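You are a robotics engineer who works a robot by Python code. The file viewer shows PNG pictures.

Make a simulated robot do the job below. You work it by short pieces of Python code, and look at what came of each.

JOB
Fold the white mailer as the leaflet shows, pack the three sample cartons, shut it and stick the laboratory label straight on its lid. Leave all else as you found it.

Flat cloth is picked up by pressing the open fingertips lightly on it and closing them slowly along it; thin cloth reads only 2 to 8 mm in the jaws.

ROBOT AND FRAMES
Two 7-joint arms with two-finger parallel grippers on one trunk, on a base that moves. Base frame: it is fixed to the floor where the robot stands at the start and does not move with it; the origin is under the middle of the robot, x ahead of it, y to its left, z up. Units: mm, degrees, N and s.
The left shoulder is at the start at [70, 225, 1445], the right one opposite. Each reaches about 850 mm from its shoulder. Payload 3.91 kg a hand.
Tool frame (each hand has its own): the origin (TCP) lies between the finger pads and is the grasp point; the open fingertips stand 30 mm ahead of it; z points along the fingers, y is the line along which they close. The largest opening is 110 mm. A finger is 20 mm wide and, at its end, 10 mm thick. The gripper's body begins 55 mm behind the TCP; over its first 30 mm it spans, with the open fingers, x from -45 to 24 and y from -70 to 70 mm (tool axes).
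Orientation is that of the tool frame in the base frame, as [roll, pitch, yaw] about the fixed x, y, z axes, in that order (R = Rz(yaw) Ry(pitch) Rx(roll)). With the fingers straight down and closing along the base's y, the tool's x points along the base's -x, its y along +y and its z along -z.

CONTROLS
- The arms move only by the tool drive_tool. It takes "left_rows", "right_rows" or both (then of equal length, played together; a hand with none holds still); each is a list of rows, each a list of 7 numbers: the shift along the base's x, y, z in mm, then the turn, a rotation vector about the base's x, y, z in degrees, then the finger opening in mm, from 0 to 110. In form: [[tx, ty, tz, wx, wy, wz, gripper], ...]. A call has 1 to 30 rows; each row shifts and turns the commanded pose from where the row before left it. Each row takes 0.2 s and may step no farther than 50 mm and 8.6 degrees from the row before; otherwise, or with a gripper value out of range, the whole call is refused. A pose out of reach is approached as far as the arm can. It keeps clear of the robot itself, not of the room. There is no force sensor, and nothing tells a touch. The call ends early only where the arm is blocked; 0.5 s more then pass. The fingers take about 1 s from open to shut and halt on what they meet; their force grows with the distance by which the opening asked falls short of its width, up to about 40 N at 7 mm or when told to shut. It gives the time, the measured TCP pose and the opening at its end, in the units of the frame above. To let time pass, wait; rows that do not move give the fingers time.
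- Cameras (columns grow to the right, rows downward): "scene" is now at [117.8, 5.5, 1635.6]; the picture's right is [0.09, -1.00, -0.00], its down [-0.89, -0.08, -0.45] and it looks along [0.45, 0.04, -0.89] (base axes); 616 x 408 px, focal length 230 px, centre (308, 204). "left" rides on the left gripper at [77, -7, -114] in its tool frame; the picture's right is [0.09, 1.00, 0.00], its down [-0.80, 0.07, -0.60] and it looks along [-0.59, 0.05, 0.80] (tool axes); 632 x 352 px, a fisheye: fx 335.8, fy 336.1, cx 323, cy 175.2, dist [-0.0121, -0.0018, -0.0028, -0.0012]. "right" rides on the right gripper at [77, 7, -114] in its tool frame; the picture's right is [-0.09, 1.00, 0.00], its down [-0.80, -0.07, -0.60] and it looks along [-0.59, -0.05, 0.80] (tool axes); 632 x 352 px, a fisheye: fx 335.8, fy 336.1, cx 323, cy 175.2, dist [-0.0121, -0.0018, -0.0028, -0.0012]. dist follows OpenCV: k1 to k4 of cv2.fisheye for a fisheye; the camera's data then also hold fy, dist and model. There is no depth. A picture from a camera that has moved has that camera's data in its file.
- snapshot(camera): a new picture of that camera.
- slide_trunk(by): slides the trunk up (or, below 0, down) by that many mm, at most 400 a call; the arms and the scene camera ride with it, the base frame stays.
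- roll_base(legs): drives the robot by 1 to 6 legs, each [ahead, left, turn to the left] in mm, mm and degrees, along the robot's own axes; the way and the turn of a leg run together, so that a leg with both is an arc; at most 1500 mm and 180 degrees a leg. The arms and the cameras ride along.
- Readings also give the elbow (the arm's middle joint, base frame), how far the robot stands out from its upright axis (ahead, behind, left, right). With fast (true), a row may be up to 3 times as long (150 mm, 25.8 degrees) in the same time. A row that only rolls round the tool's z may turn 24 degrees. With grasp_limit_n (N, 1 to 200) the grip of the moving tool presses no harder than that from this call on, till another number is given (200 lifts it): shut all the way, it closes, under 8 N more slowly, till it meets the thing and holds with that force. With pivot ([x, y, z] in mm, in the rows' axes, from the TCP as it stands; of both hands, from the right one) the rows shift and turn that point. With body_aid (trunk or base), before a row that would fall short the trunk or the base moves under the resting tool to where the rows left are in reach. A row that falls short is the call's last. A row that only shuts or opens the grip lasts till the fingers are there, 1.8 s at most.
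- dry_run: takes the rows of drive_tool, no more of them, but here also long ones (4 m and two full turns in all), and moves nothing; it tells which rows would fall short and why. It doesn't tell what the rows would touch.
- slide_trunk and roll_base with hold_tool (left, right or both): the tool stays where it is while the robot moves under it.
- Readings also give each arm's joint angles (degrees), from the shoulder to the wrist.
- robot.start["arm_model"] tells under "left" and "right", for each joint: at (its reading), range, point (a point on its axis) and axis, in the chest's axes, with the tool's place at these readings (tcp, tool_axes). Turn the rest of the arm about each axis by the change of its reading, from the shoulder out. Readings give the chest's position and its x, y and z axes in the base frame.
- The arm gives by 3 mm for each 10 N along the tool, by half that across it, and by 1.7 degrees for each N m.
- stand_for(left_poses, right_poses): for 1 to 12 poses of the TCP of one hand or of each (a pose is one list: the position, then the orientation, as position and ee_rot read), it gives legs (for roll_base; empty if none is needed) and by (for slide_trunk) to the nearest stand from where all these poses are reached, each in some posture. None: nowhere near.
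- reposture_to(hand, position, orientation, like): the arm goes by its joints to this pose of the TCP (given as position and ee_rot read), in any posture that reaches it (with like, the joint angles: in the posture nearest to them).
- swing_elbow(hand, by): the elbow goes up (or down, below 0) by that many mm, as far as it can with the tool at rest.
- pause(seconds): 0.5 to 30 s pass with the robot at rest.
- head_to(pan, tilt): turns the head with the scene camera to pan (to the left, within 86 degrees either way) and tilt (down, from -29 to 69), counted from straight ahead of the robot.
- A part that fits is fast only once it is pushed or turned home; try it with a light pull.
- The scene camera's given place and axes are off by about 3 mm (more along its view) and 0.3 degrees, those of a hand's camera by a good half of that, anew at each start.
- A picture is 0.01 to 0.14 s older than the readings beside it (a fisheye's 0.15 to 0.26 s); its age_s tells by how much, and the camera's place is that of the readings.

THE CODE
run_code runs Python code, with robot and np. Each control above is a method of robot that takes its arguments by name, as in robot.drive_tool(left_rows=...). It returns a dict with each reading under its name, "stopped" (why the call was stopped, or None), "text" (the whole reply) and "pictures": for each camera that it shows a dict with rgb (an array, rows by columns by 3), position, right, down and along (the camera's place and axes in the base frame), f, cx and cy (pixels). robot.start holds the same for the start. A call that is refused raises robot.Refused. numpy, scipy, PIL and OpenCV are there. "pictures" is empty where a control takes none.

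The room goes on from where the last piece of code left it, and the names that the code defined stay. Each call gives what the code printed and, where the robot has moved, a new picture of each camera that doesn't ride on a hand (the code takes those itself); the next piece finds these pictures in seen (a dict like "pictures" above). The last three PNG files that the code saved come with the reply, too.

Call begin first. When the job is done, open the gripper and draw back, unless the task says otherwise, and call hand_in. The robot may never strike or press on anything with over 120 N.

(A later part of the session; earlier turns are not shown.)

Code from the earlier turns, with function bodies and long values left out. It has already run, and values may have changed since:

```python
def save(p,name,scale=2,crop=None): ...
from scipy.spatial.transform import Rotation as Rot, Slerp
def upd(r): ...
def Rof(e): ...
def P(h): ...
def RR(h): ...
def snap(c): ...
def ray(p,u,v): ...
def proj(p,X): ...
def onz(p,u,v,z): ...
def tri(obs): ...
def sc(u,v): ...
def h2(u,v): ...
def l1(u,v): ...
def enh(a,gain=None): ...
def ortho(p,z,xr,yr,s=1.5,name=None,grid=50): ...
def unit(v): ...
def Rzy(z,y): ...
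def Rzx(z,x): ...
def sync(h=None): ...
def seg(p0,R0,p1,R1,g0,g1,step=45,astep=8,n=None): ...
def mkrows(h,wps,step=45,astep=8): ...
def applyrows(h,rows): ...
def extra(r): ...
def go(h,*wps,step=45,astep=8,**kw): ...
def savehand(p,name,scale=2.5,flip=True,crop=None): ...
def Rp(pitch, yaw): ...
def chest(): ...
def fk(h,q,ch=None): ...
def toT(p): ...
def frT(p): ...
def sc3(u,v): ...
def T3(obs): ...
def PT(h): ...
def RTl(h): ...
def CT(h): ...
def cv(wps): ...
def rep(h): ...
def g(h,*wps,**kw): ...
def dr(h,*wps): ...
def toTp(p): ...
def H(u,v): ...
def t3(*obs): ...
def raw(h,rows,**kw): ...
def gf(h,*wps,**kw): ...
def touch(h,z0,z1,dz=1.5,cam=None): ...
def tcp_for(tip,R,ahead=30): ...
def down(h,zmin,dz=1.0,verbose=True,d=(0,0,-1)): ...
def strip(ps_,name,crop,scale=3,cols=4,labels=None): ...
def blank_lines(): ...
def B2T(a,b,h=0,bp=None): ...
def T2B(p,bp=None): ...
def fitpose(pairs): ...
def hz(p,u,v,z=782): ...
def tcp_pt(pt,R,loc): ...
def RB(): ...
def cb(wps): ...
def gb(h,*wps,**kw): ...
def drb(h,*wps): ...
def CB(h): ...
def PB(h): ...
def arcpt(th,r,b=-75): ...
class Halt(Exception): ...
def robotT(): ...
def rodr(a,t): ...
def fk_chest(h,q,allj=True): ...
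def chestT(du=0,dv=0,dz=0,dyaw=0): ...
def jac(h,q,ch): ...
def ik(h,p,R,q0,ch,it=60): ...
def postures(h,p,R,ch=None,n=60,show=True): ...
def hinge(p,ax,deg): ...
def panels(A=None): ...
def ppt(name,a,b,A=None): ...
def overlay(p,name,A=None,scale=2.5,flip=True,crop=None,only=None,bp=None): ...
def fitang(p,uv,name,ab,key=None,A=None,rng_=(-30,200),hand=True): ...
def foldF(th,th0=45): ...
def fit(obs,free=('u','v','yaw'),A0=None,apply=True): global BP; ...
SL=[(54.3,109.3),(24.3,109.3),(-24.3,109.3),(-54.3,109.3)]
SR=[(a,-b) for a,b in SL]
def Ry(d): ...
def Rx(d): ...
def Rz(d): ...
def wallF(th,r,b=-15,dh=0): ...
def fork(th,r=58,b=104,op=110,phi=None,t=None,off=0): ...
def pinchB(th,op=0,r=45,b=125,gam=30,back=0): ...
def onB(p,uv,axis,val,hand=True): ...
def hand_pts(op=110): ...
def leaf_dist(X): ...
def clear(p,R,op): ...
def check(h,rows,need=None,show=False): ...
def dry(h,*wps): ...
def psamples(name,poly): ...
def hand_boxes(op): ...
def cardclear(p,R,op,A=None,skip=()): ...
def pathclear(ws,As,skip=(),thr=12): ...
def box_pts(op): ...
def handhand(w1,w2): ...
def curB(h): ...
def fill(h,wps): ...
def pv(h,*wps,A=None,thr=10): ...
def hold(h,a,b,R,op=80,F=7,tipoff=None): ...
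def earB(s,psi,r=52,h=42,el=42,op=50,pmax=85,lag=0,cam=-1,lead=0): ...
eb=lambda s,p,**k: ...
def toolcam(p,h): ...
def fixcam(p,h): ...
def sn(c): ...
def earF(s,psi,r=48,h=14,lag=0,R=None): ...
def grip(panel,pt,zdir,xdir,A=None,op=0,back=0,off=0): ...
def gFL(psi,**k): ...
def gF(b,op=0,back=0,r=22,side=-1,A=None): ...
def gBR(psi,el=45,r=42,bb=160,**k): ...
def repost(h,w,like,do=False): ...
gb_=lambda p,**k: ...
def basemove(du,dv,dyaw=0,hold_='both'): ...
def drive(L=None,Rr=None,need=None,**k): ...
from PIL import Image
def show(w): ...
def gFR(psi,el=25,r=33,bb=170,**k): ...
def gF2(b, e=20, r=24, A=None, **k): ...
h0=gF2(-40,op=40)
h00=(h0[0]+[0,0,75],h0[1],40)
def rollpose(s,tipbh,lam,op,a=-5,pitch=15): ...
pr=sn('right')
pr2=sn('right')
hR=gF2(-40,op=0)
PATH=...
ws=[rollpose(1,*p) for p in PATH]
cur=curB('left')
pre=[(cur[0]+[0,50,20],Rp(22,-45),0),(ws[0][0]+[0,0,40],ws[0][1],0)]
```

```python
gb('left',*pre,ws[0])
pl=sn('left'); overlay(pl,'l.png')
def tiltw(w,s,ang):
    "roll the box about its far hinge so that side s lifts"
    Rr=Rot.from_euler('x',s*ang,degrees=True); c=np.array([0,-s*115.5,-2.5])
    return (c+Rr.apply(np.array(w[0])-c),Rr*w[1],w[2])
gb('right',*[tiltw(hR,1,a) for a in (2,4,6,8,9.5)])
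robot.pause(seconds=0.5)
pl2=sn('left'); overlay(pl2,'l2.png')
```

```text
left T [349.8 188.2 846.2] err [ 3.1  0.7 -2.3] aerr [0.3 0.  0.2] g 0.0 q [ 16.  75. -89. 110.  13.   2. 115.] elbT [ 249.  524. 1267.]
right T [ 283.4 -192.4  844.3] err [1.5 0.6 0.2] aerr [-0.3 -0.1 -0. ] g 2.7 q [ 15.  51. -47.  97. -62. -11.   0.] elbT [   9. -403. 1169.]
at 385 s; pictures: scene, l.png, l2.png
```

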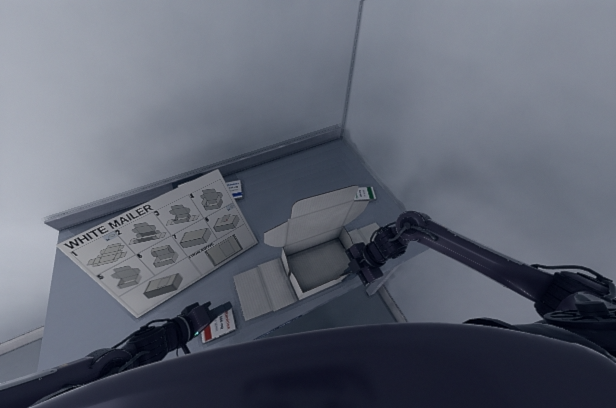

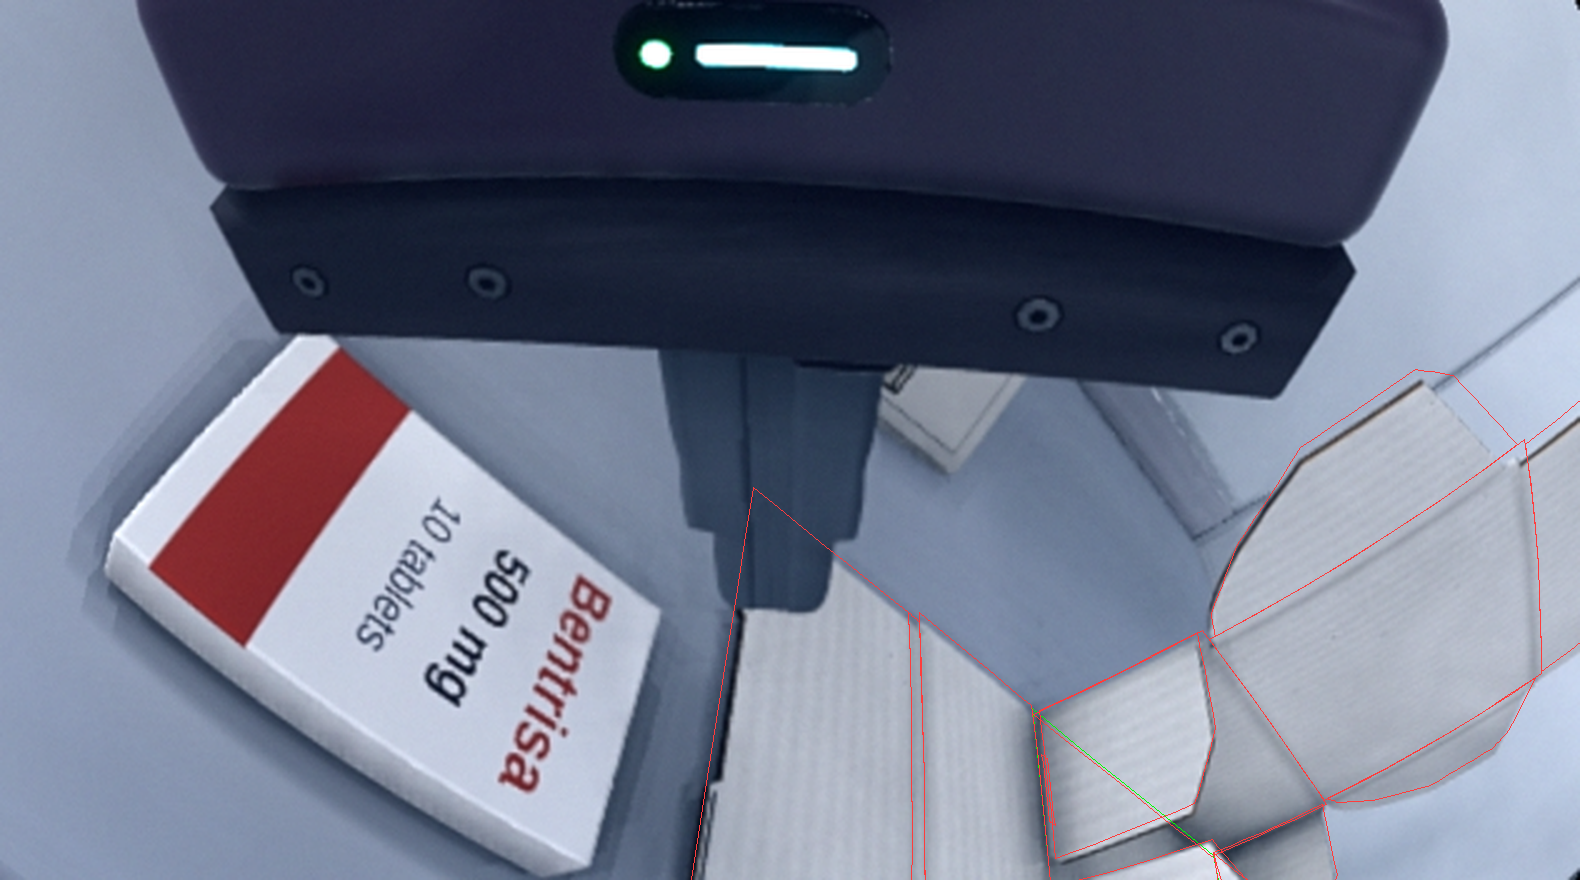

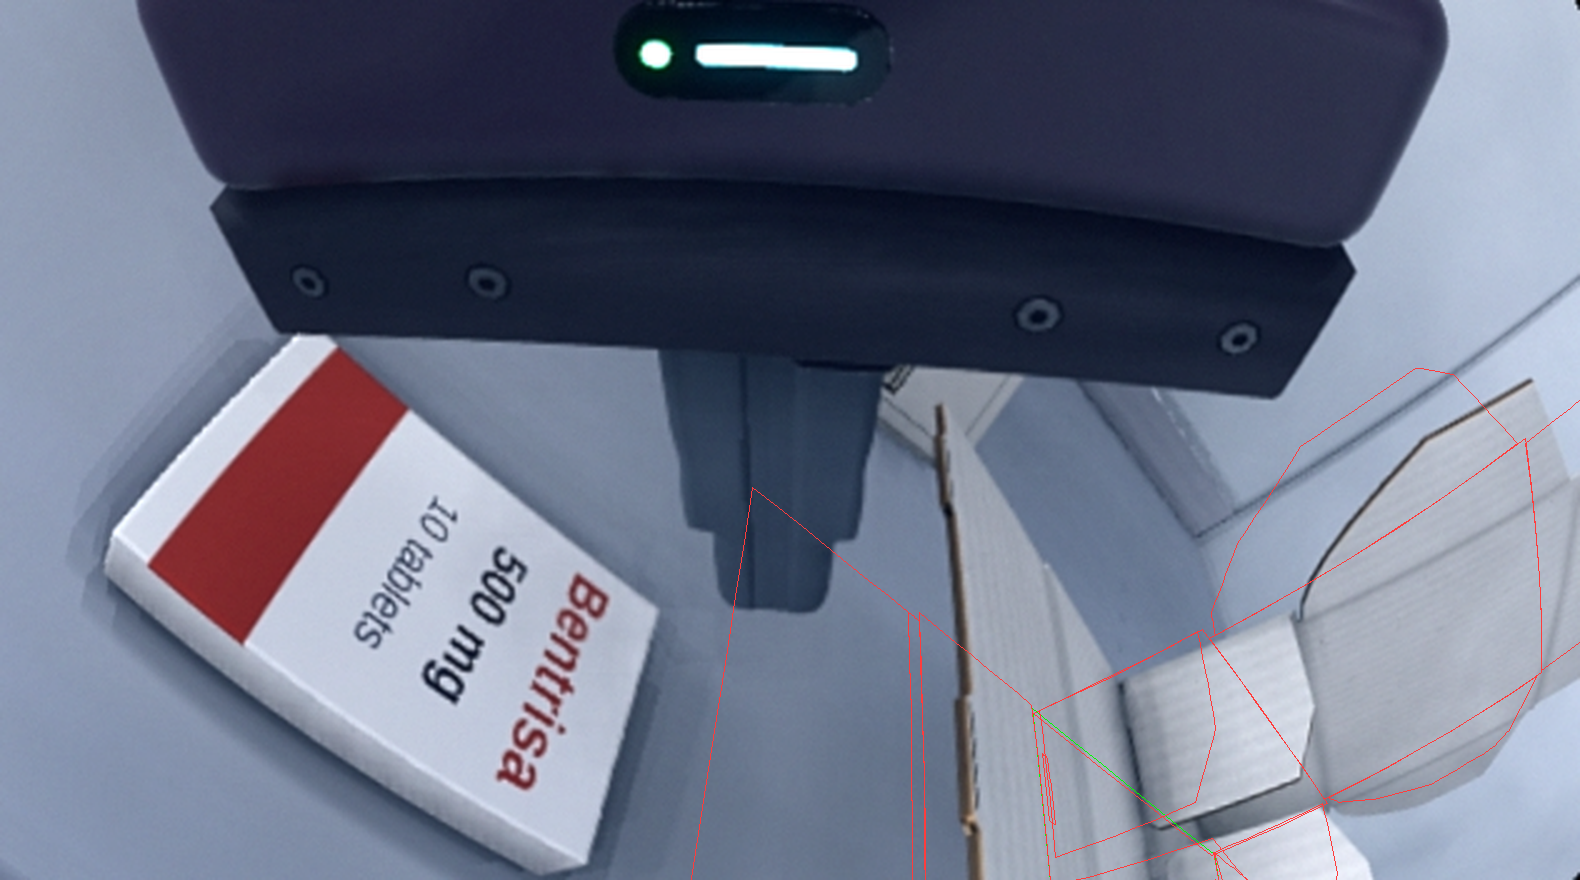

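```python
def onA(p,px,py,a):
    c,d=ray(p,*H(px,py)); c=np.array(T2B(c)); d=RB().inv().apply(d); return c+d*(a-c[0])/d[0]
print('edge back corner',onA(pl2,939,404,70.5),'tab ends',onA(pl2,948,510,24),onA(pl2,960,700,-24),onA(pl2,966,820,-54))
print('flat tab', onA(pl,712,785,-24), onB(pl,712,785) if False else '')
fit([(pl,(1422,382),'DL',(262,173)),(pl,(1302,462),'DL',(215,173)),(pl,(1210,645),'DL',(154,105)),(pl,(1520,465),'lid',(300,105)),(pl,(1540,676),'lid',(300,-105))],free=('B','lid'),apply=False)
for q in [(1422,382),(1302,462),(1520,465)]:
    c,d=ray(pl,*H(*q)); c=np.array(T2B(c)); d=RB().inv().apply(d)
    for b in (173,105): print(q,b,np.round(c+d*(b-c[1])/d[1],1))
```

```text
edge back corner [ 70.5 263.9  59.9] tab ends [ 24.  268.2  61.7] [-24.  265.   58.9] [-54.  273.2  63.9]
flat tab [-24.  269.8  -4.3] 
{'B': 92.7, 'lid': -4.0} res mm [1.4 2.1 3.2 7.9 3. ]
(1422, 382) 173 [ 70.5 173.  185.5]
(1422, 382) 105 [131.3 105.  204.1]
(1302, 462) 173 [ 70.  173.  137.5]
(1302, 462) 105 [130.7 105.  140.2]
(1520, 465) 173 [ 23.6 173.  194.8]
(1520, 465) 105 [ 68.9 105.  216.4]
at 385 s; pictures: none, as the robot has not moved
```

```python
cur=curB('left')
Rv=Rp(35,-90)
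wv=(np.array([80,250,210]),Rv,60)
drb('left',(cur[0]+[0,10,70],cur[1],0),wv)
gb('left',(cur[0]+[0,10,70],cur[1],0),wv)
robot.pause(seconds=0.5)
pl3=sn('left'); savehand(pl3,'l.png'); print(T2B(pl3['position']))
```

```text
left {'wall': 683, 'back': 426, 'leaf': 121, 'table': 88, 'tips': 75}
every row is in reach 
left T [442.4 119.7 992.6] err [ 2.9  2.7 -0.4] aerr [-0.   0.2  0.1] g 59.9 q [ 46.  73. -72. 118. -45.  -0.  51.] elbT [ 299.  506. 1292.]
[ 78.4 379.1 257.9]
at 389 s; pictures: scene, l.png
```

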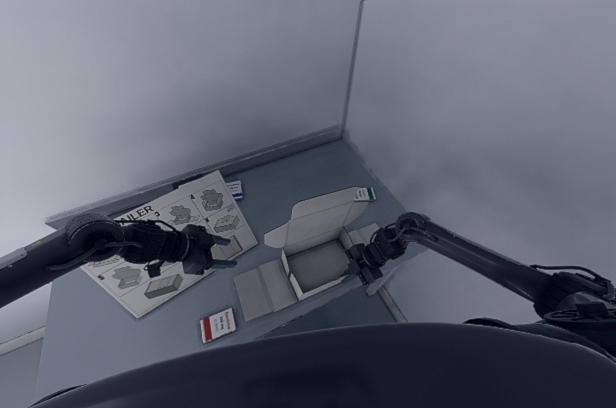

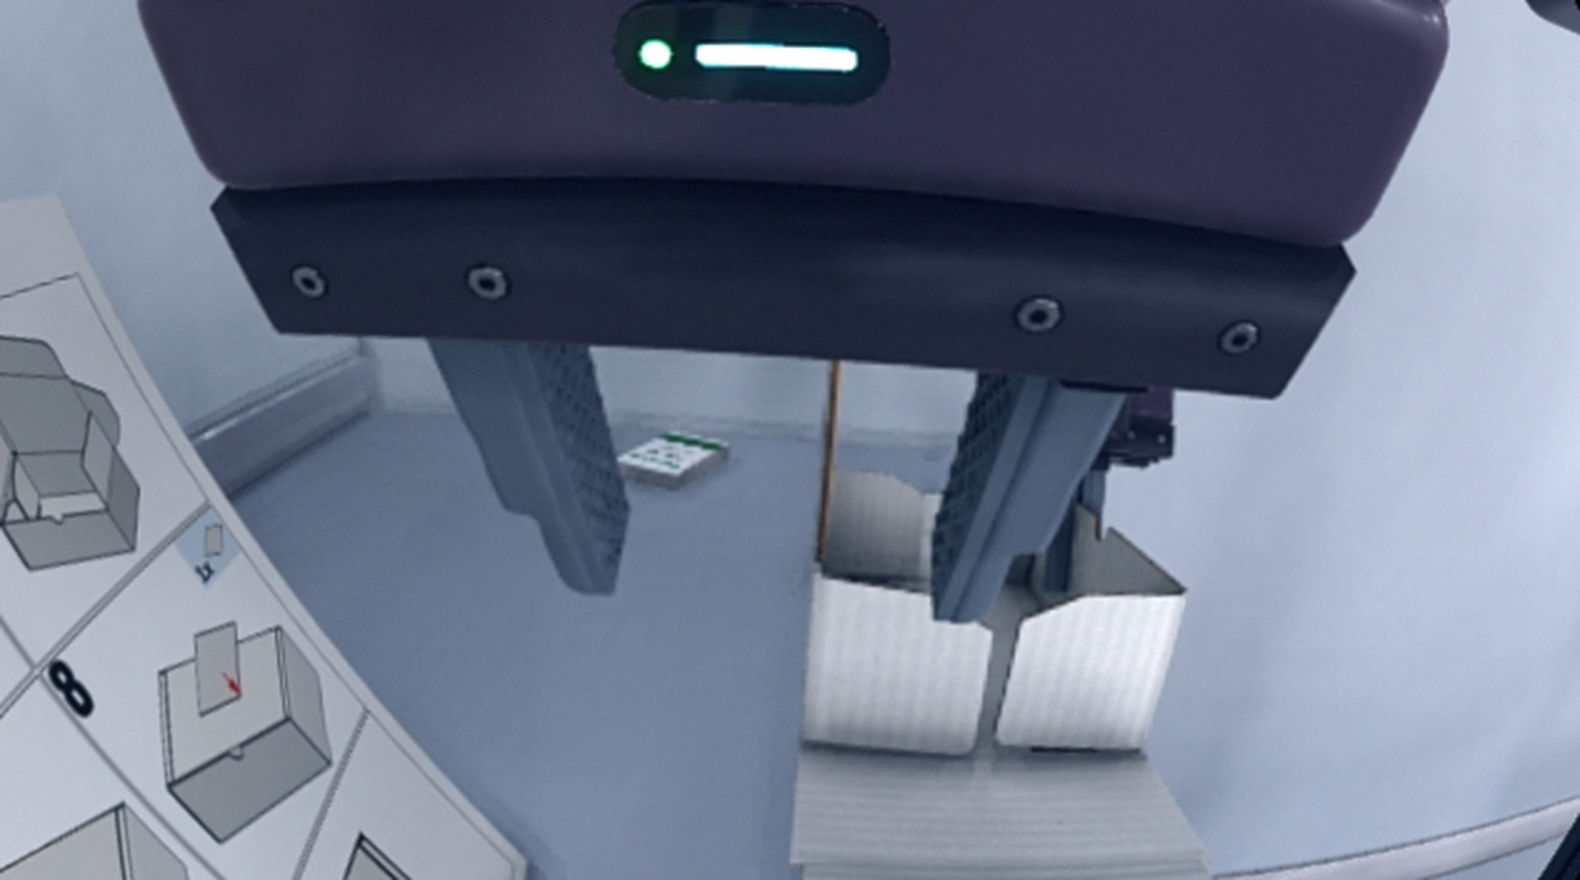

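```python
def onBb(p,px,py,b):
    c,d=ray(p,*H(px,py)); c=np.array(T2B(c)); d=RB().inv().apply(d); return c+d*(b-c[1])/d[1]
savehand(pl3,'l.png',scale=7.5,crop=None) if False else None
im=Image.fromarray(pl3['rgb'][::-1,::-1]).crop((290,135,380,352)).resize((90*5,217*5),Image.BICUBIC); im.save('l.png')
print('dust flap front face',onBb(pl3,840,365,148),onBb(pl3,832,480,125),onBb(pl3,824,555,95))
print('back wall bottom/top',onBb(pl3,804,742,112),onBb(pl3,815,572,98))
print('outer wall back edge',onBb(pl3,798,756,113),onBb(pl3,791,860,189),'inner',onBb(pl3,802,872,196))
print('outer wall front edge',onBb(pl3,1145,755,113),onBb(pl3,1210,865,189),'front wall top',onBb(pl3,1185,590,99))
```

```text
dust flap front face [ 73.5 148.  203.9] [ 72.5 125.  160.4] [ 72.4  95.  118.5]
back wall bottom/top [ 73.6 112.   41.8] [ 75.3  98.  112.6]
outer wall back edge [ 75.5 113.   34.9] [ 75.3 189.   53.2] inner [ 71.6 196.   55.3]
outer wall front edge [-72.3 113.   40.7] [-73.2 189.   49.4] front wall top [-74.2  99.  113.8]
at 389 s; pictures: l.png
```

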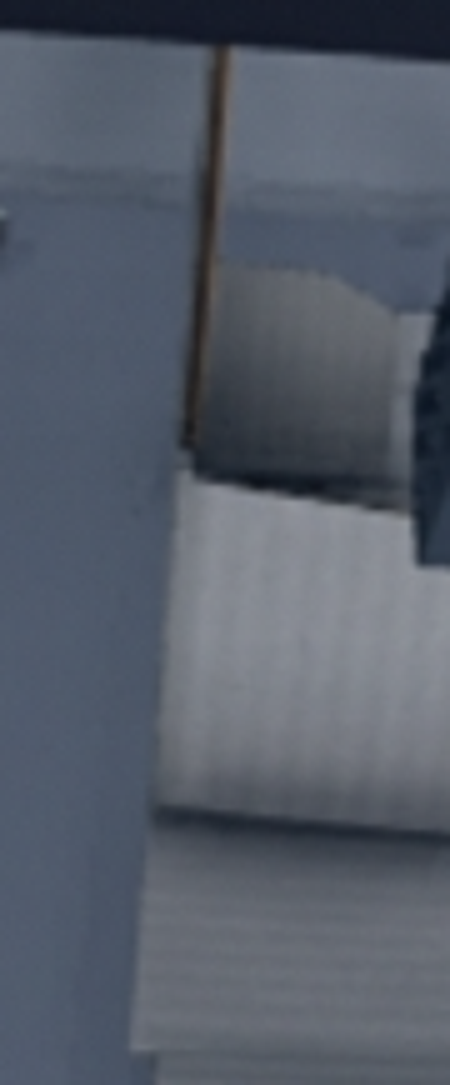

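```python
w0=rollpose(1,(300,42),45,0,a=-8)
gb('left',(w0[0]+[0,10,70],w0[1],0),w0)
gb('left',rollpose(1,(268,39),45,0,a=-8),step=12)
robot.pause(seconds=0.5)
pl=sn('left'); savehand(pl,'l.png')
```

```text
left T [345.  190.8 844.4] err [ 1.2  3.3 -1.1] aerr [0.3 0.1 0.3] g 0.0 q [ 12.  75. -85. 109.  13.   2. 114.] elbT [ 243.  525. 1263.]
left T [346.6 157.3 840.9] err [ 2.8  1.8 -1.6] aerr [0.3 0.1 0.3] g 0.0 q [ 15.  70. -88. 109.  12.  -2. 114.] elbT [ 250.  513. 1246.]
at 395 s; pictures: scene, l.png
```

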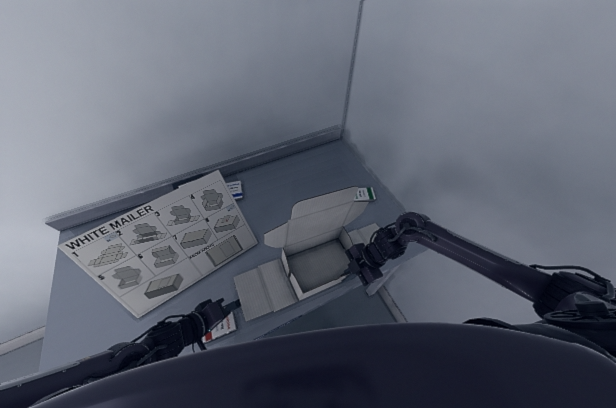

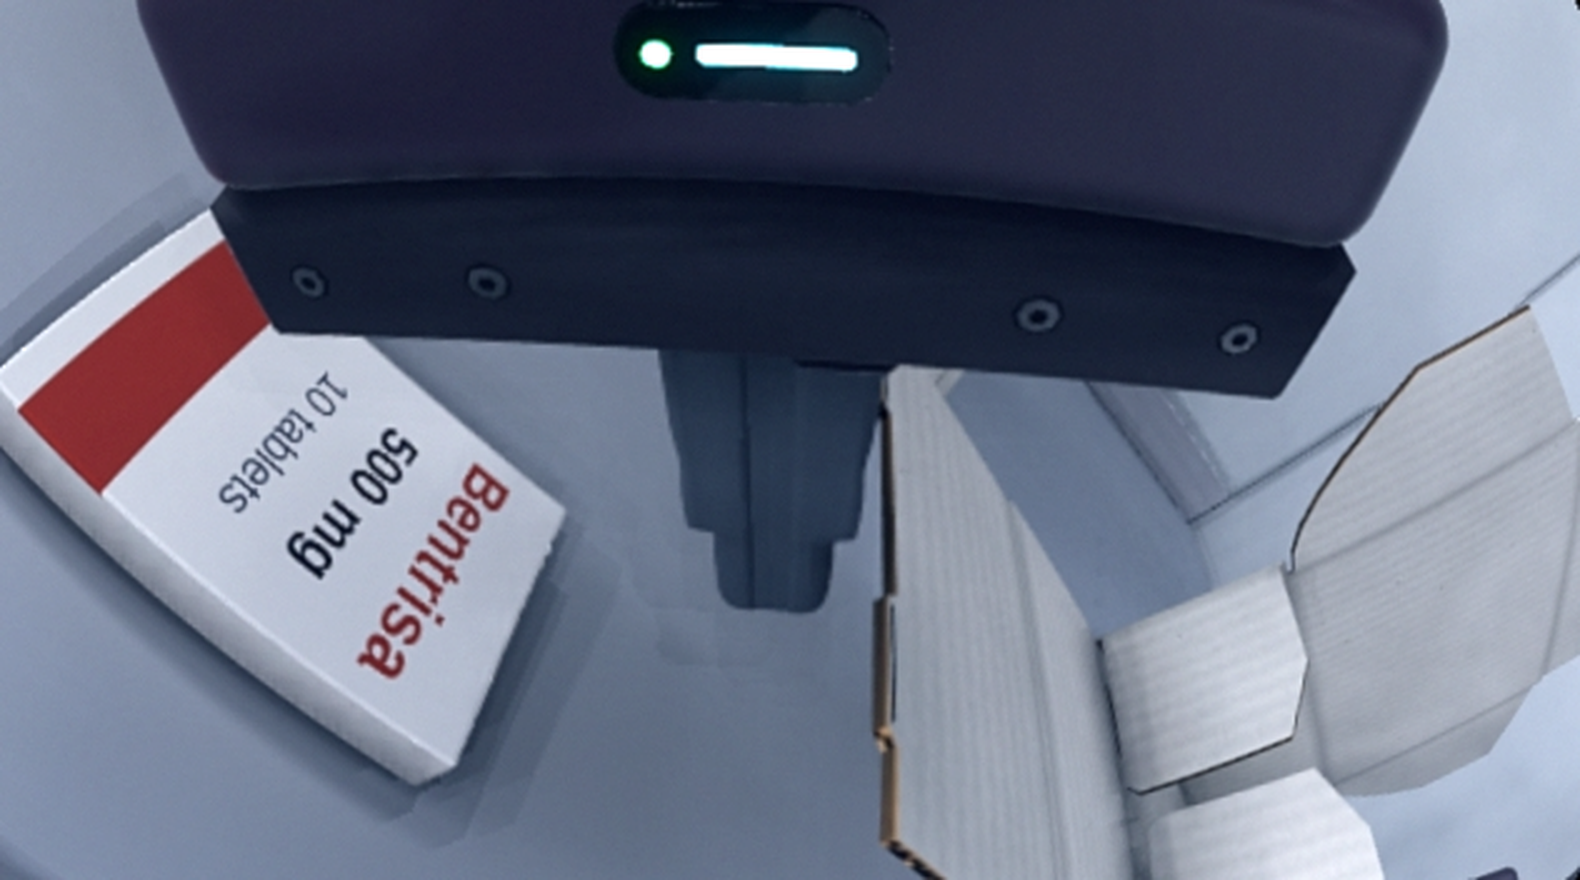

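```python
print(onA(pl,886,843,-70.5),onA(pl,878,598,-24.3),onA(pl,878,738,-54.3),onA(pl,884,405,24.3))
E=onA(pl,886,843,-70.5); c=CB('left') if False else curB('left'); print(c[1].inv().apply(E-PB('left')))
```

```text
[-70.5 272.4  65.2] [-24.3 268.5  60.2] [-54.3 272.5  63.7] [ 24.3 270.2  63.6]
[ 57.5 -17.8  -7.7]
at 395 s; pictures: none, as the robot has not moved
```

```python
gb('left',rollpose(1,(265,45),45,0,a=-8),step=5)
tl=[8,6.5,5,3.5,2,1,0]
WL=[rollpose(1,(265-8*(1-t/9.5)**1.5,45.5),45,0,a=-8) for t in tl]; WR=[tiltw(hR,1,t) for t in tl]
rl=mkrows('left',cv(cb(WL))); rr=mkrows('right',cv(cb(WR))); print(len(rl),len(rr))
drive(L=rl,Rr=rr)
pl=sn('left'); savehand(pl,'l.png')
def edge_tip(th,Rr=157.5,s=1): 
    t=np.radians(th); return (115.5+Rr*np.cos(t)-3.5,Rr*np.sin(t)-1-16.5)
gb('left',*[rollpose(1,edge_tip(t),45,0,a=-8) for t in (27,31,35,39,43)],rollpose(1,(212,97),45,0,a=-8),rollpose(1,(200,102),45,0,a=-8),step=12)
robot.pause(seconds=0.5)
pl2=sn('left'); overlay(pl2,'l2.png',dict(L=45,L1=10,L2=10))
```

```text
left T [345.7 154.1 846.8] err [ 1.9  1.6 -1.7] aerr [0.3 0.1 0.3] g 0.0 q [ 16.  71. -87. 110.  12.  -3. 114.] elbT [ 252.  514. 1251.]
7 7
left T [345.8 144.8 847.4] err [ 2.   0.3 -1.6] aerr [0.3 0.1 0.3] g 0.0 q [ 16.  70. -87. 110.  11.  -4. 114.] elbT [ 253.  512. 1241.]
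right T [ 280.3 -183.1  833.8] err [-1.6  0.1 -0.3] aerr [ 0.6  0.  -0.2] g 2.7 q [ 16.  49. -50.  99. -61. -24.   4.] elbT [  15. -394. 1164.]
left T [347.3  88.9 904.2] err [ 3.6  1.4 -1.3] aerr [0.4 0.1 0.2] g 0.0 q [ 19.  70. -84. 121.   6. -16. 116.] elbT [ 259.  508. 1245.]
at 400 s; pictures: scene, l.png, l2.png
```

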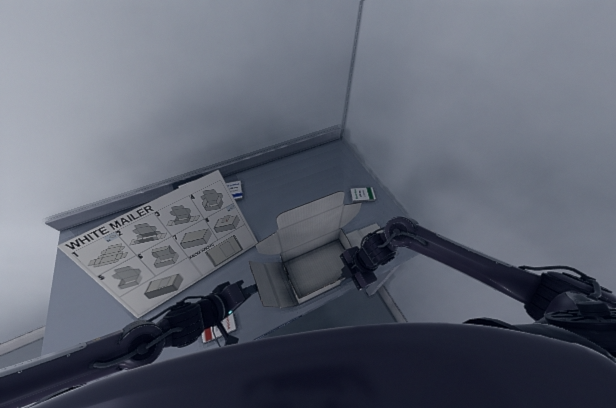

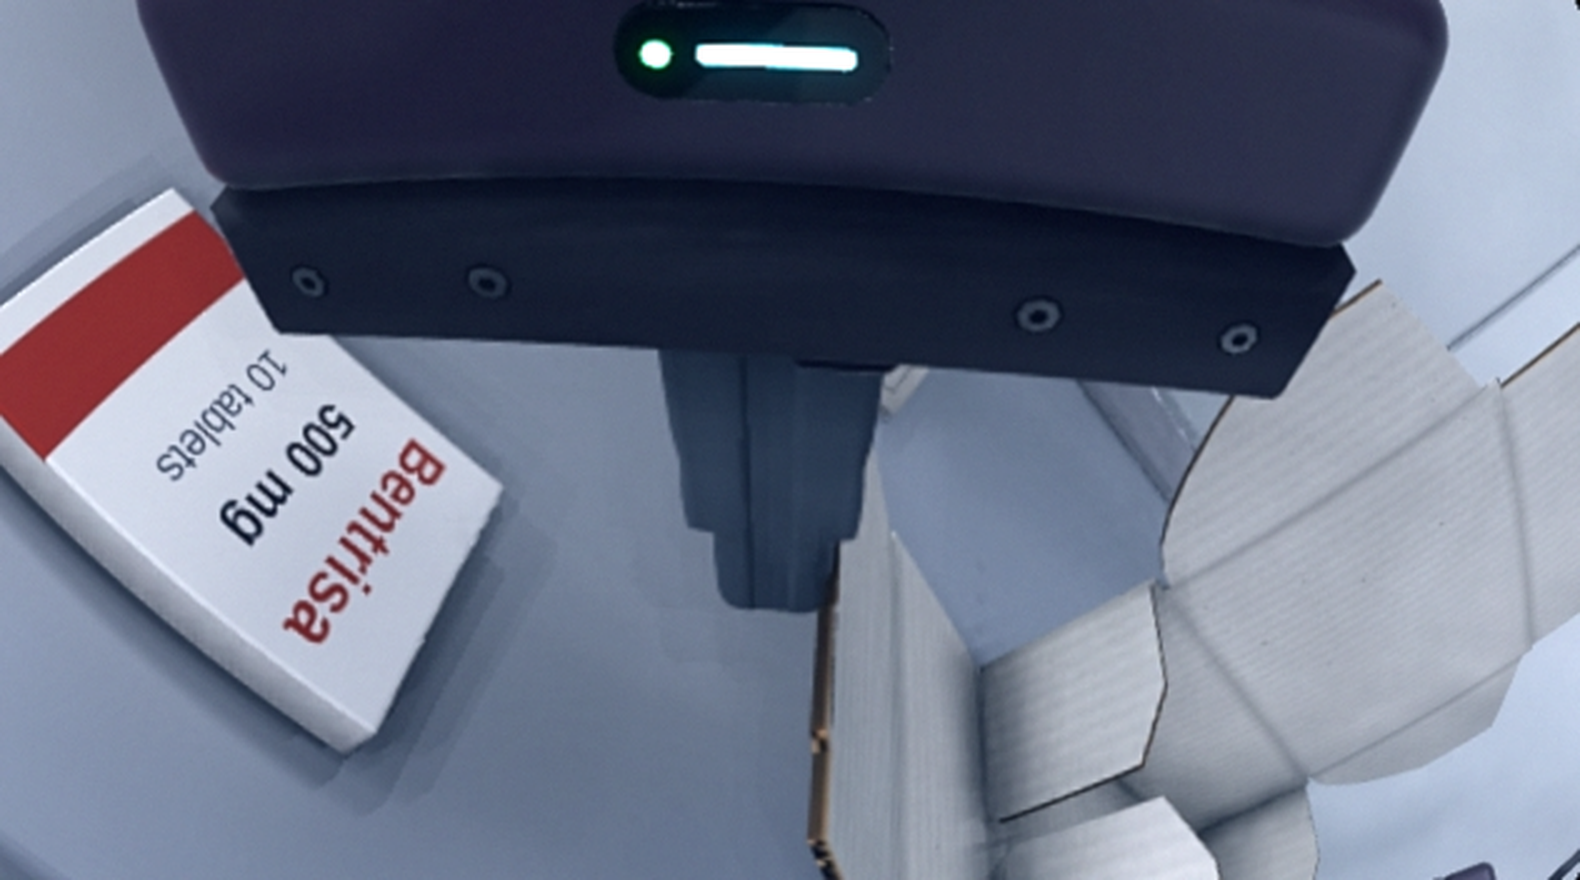

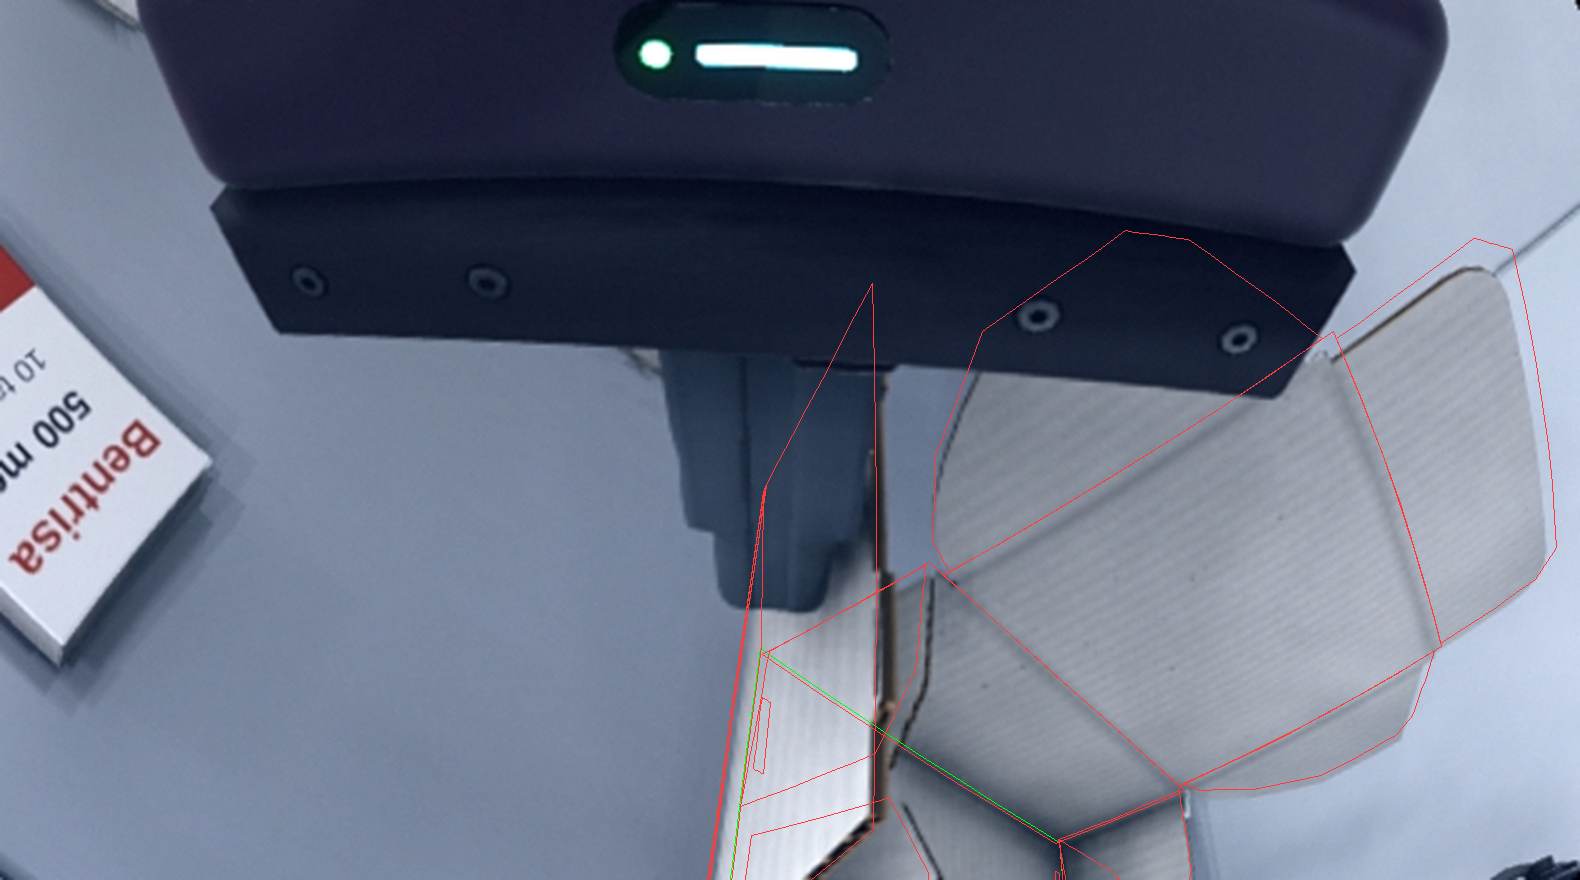

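```python
gb('left',*[rollpose(1,(200-30*f,102+17*f),45,70*f,a=-8) for f in (0.2,0.4,0.6,0.8,1.0)],rollpose(1,(170,119),45,70,a=-8),step=12)
gb('left',rollpose(1,(152,124),44,70,a=-8),step=6)
robot.pause(seconds=0.5)
pl=sn('left'); overlay(pl,'l.png',dict(L=68,L1=13,L2=13))
pr=sn('right'); overlay(pr,'r.png',dict(L=68,L1=13,L2=13))
```

```text
left T [345.9  83.6 896.9] err [ 2.1  1.4 -0.8] aerr [ 0.1 -0.1  0.2] g 69.9 q [ 18.  68. -84. 120.   6. -16. 115.] elbT [ 259.  506. 1237.]
left T [346.5  66.3 900.2] err [ 2.7  2.  -3.3] aerr [0.2 0.1 0.2] g 70.0 q [ 19.  65. -83. 120.   4. -20. 116.] elbT [ 263.  495. 1226.]
at 403 s; pictures: scene, l.png, r.png
```

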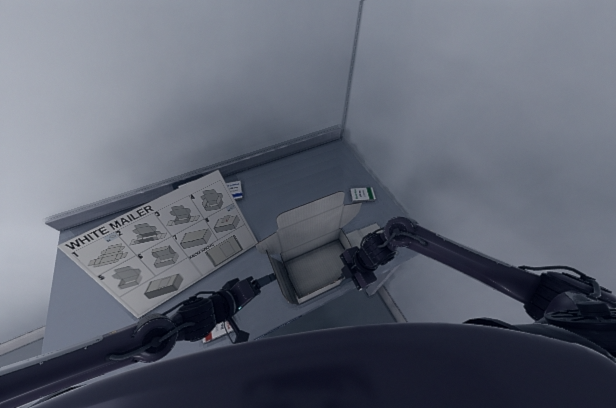

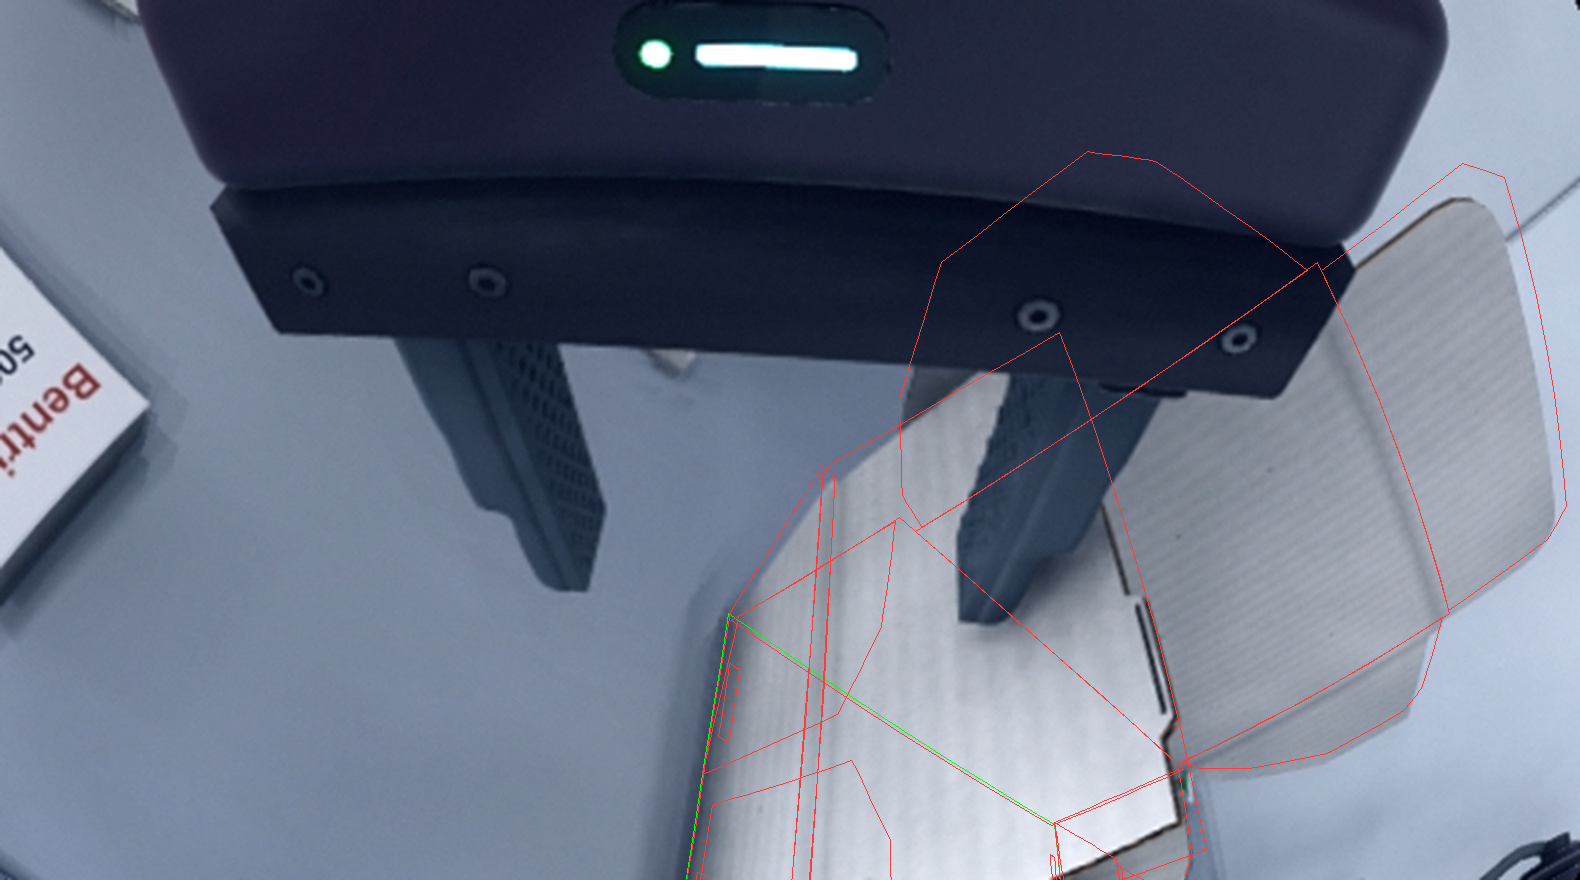

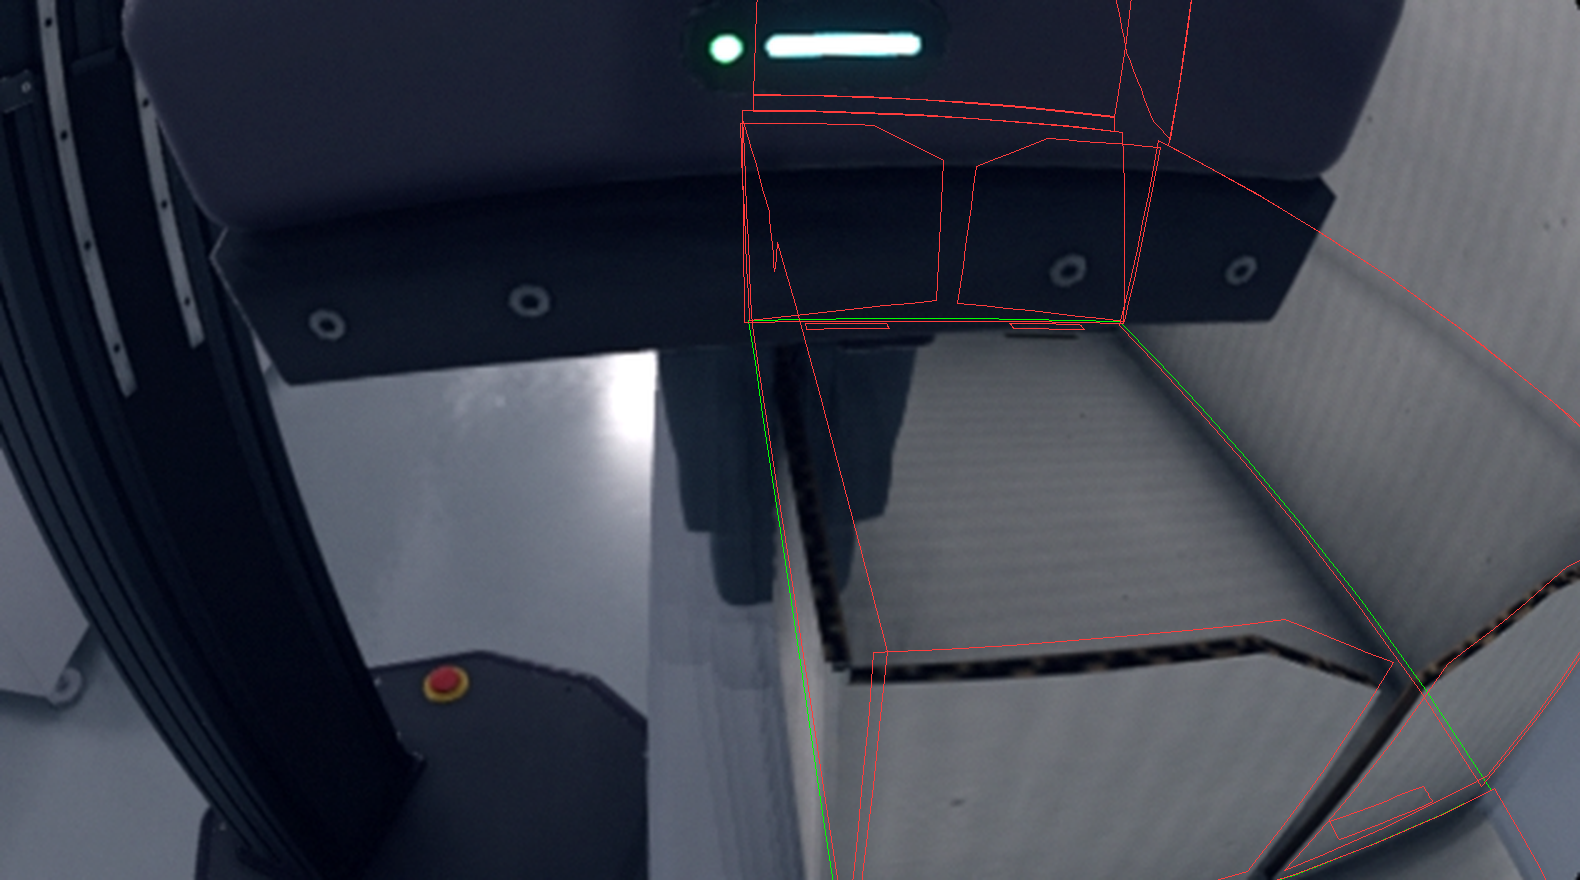

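```python
gb('left',rollpose(1,(133,127),43,70,a=-8),rollpose(1,(114,127),42,70,a=-8),rollpose(1,(96,124),40,70,a=-8),step=7)
robot.pause(seconds=0.5)
pl=sn('left'); overlay(pl,'l.png',dict(L=90,L1=15,L2=15))
gb('left',rollpose(1,(80,118),40,70,a=-8),rollpose(1,(66,109),39,70,a=-8),step=6)
robot.pause(seconds=0.5)
pl2=sn('left'); overlay(pl2,'l2.png',dict(L=90,L1=30,L2=30))
```

```text
left T [345.1  11.  904.7] err [ 1.3  2.6 -2. ] aerr [0.3 0.3 0.2] g 69.9 q [ 24.  55. -83. 119.  -3. -33. 119.] elbT [ 287.  458. 1186.]
left T [344.9 -20.6 891. ] err [ 1.2  1.  -1.5] aerr [-0.  -0.   0.2] g 70.1 q [ 24.  48. -83. 114.  -3. -36. 118.] elbT [ 287.  432. 1164.]
at 408 s; pictures: scene, l.png, l2.png
```

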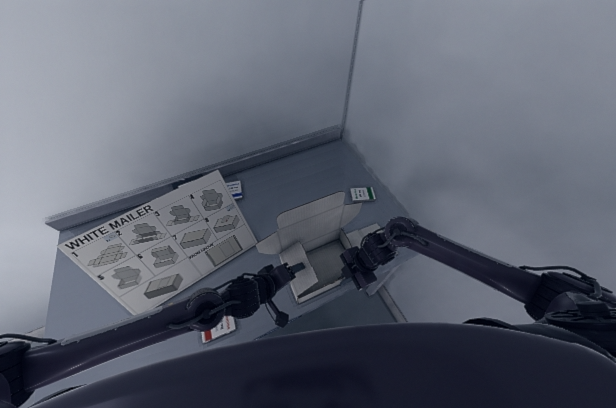

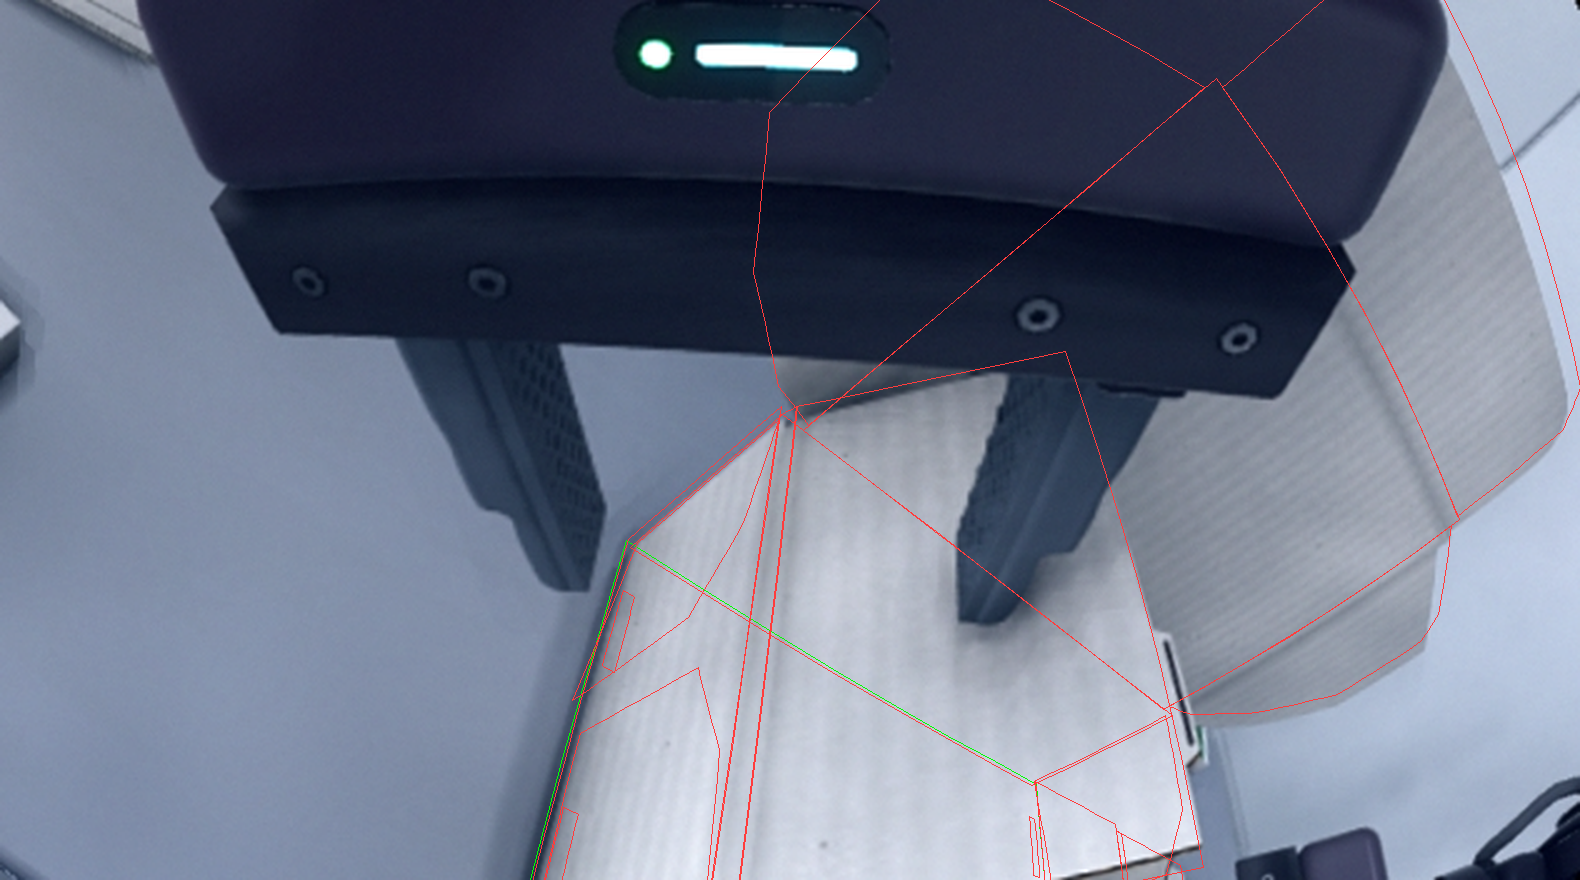

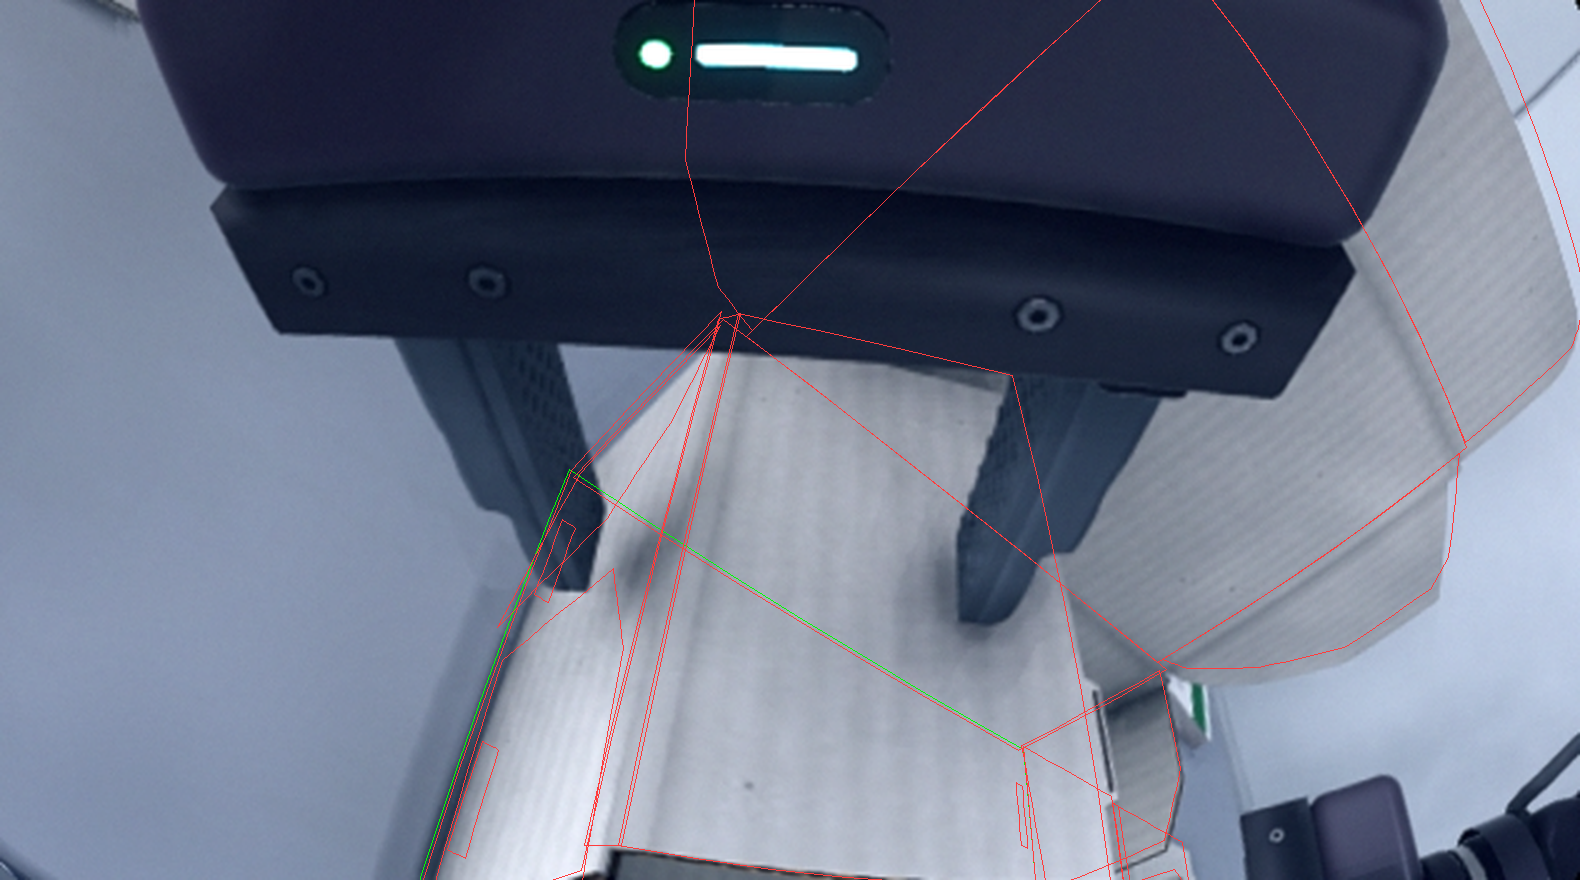

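```python
gb('left',rollpose(1,(58,96),31,70,a=-6),rollpose(1,(53,80),22,70,a=-4),rollpose(1,(54,66),17,66,a=-2),step=6,astep=4)
robot.pause(seconds=0.5)
pl=sn('left'); overlay(pl,'l.png',dict(L=90,L1=54,L2=54))
ps=sn('scene'); Image.fromarray(ps['rgb']).crop((230,180,400,320)).resize((1020,840),Image.BICUBIC).save('s.png')
```

```text
left T [350.9 -39.1 866.7] err [ 1.2 -0.1 -0.4] aerr [ 0.2 -0.1  0.2] g 66.4 q [ 27.  31. -74. 104. -36. -60. 132.] elbT [ 298.  356. 1124.]
at 411 s; pictures: scene, l.png, s.png
```

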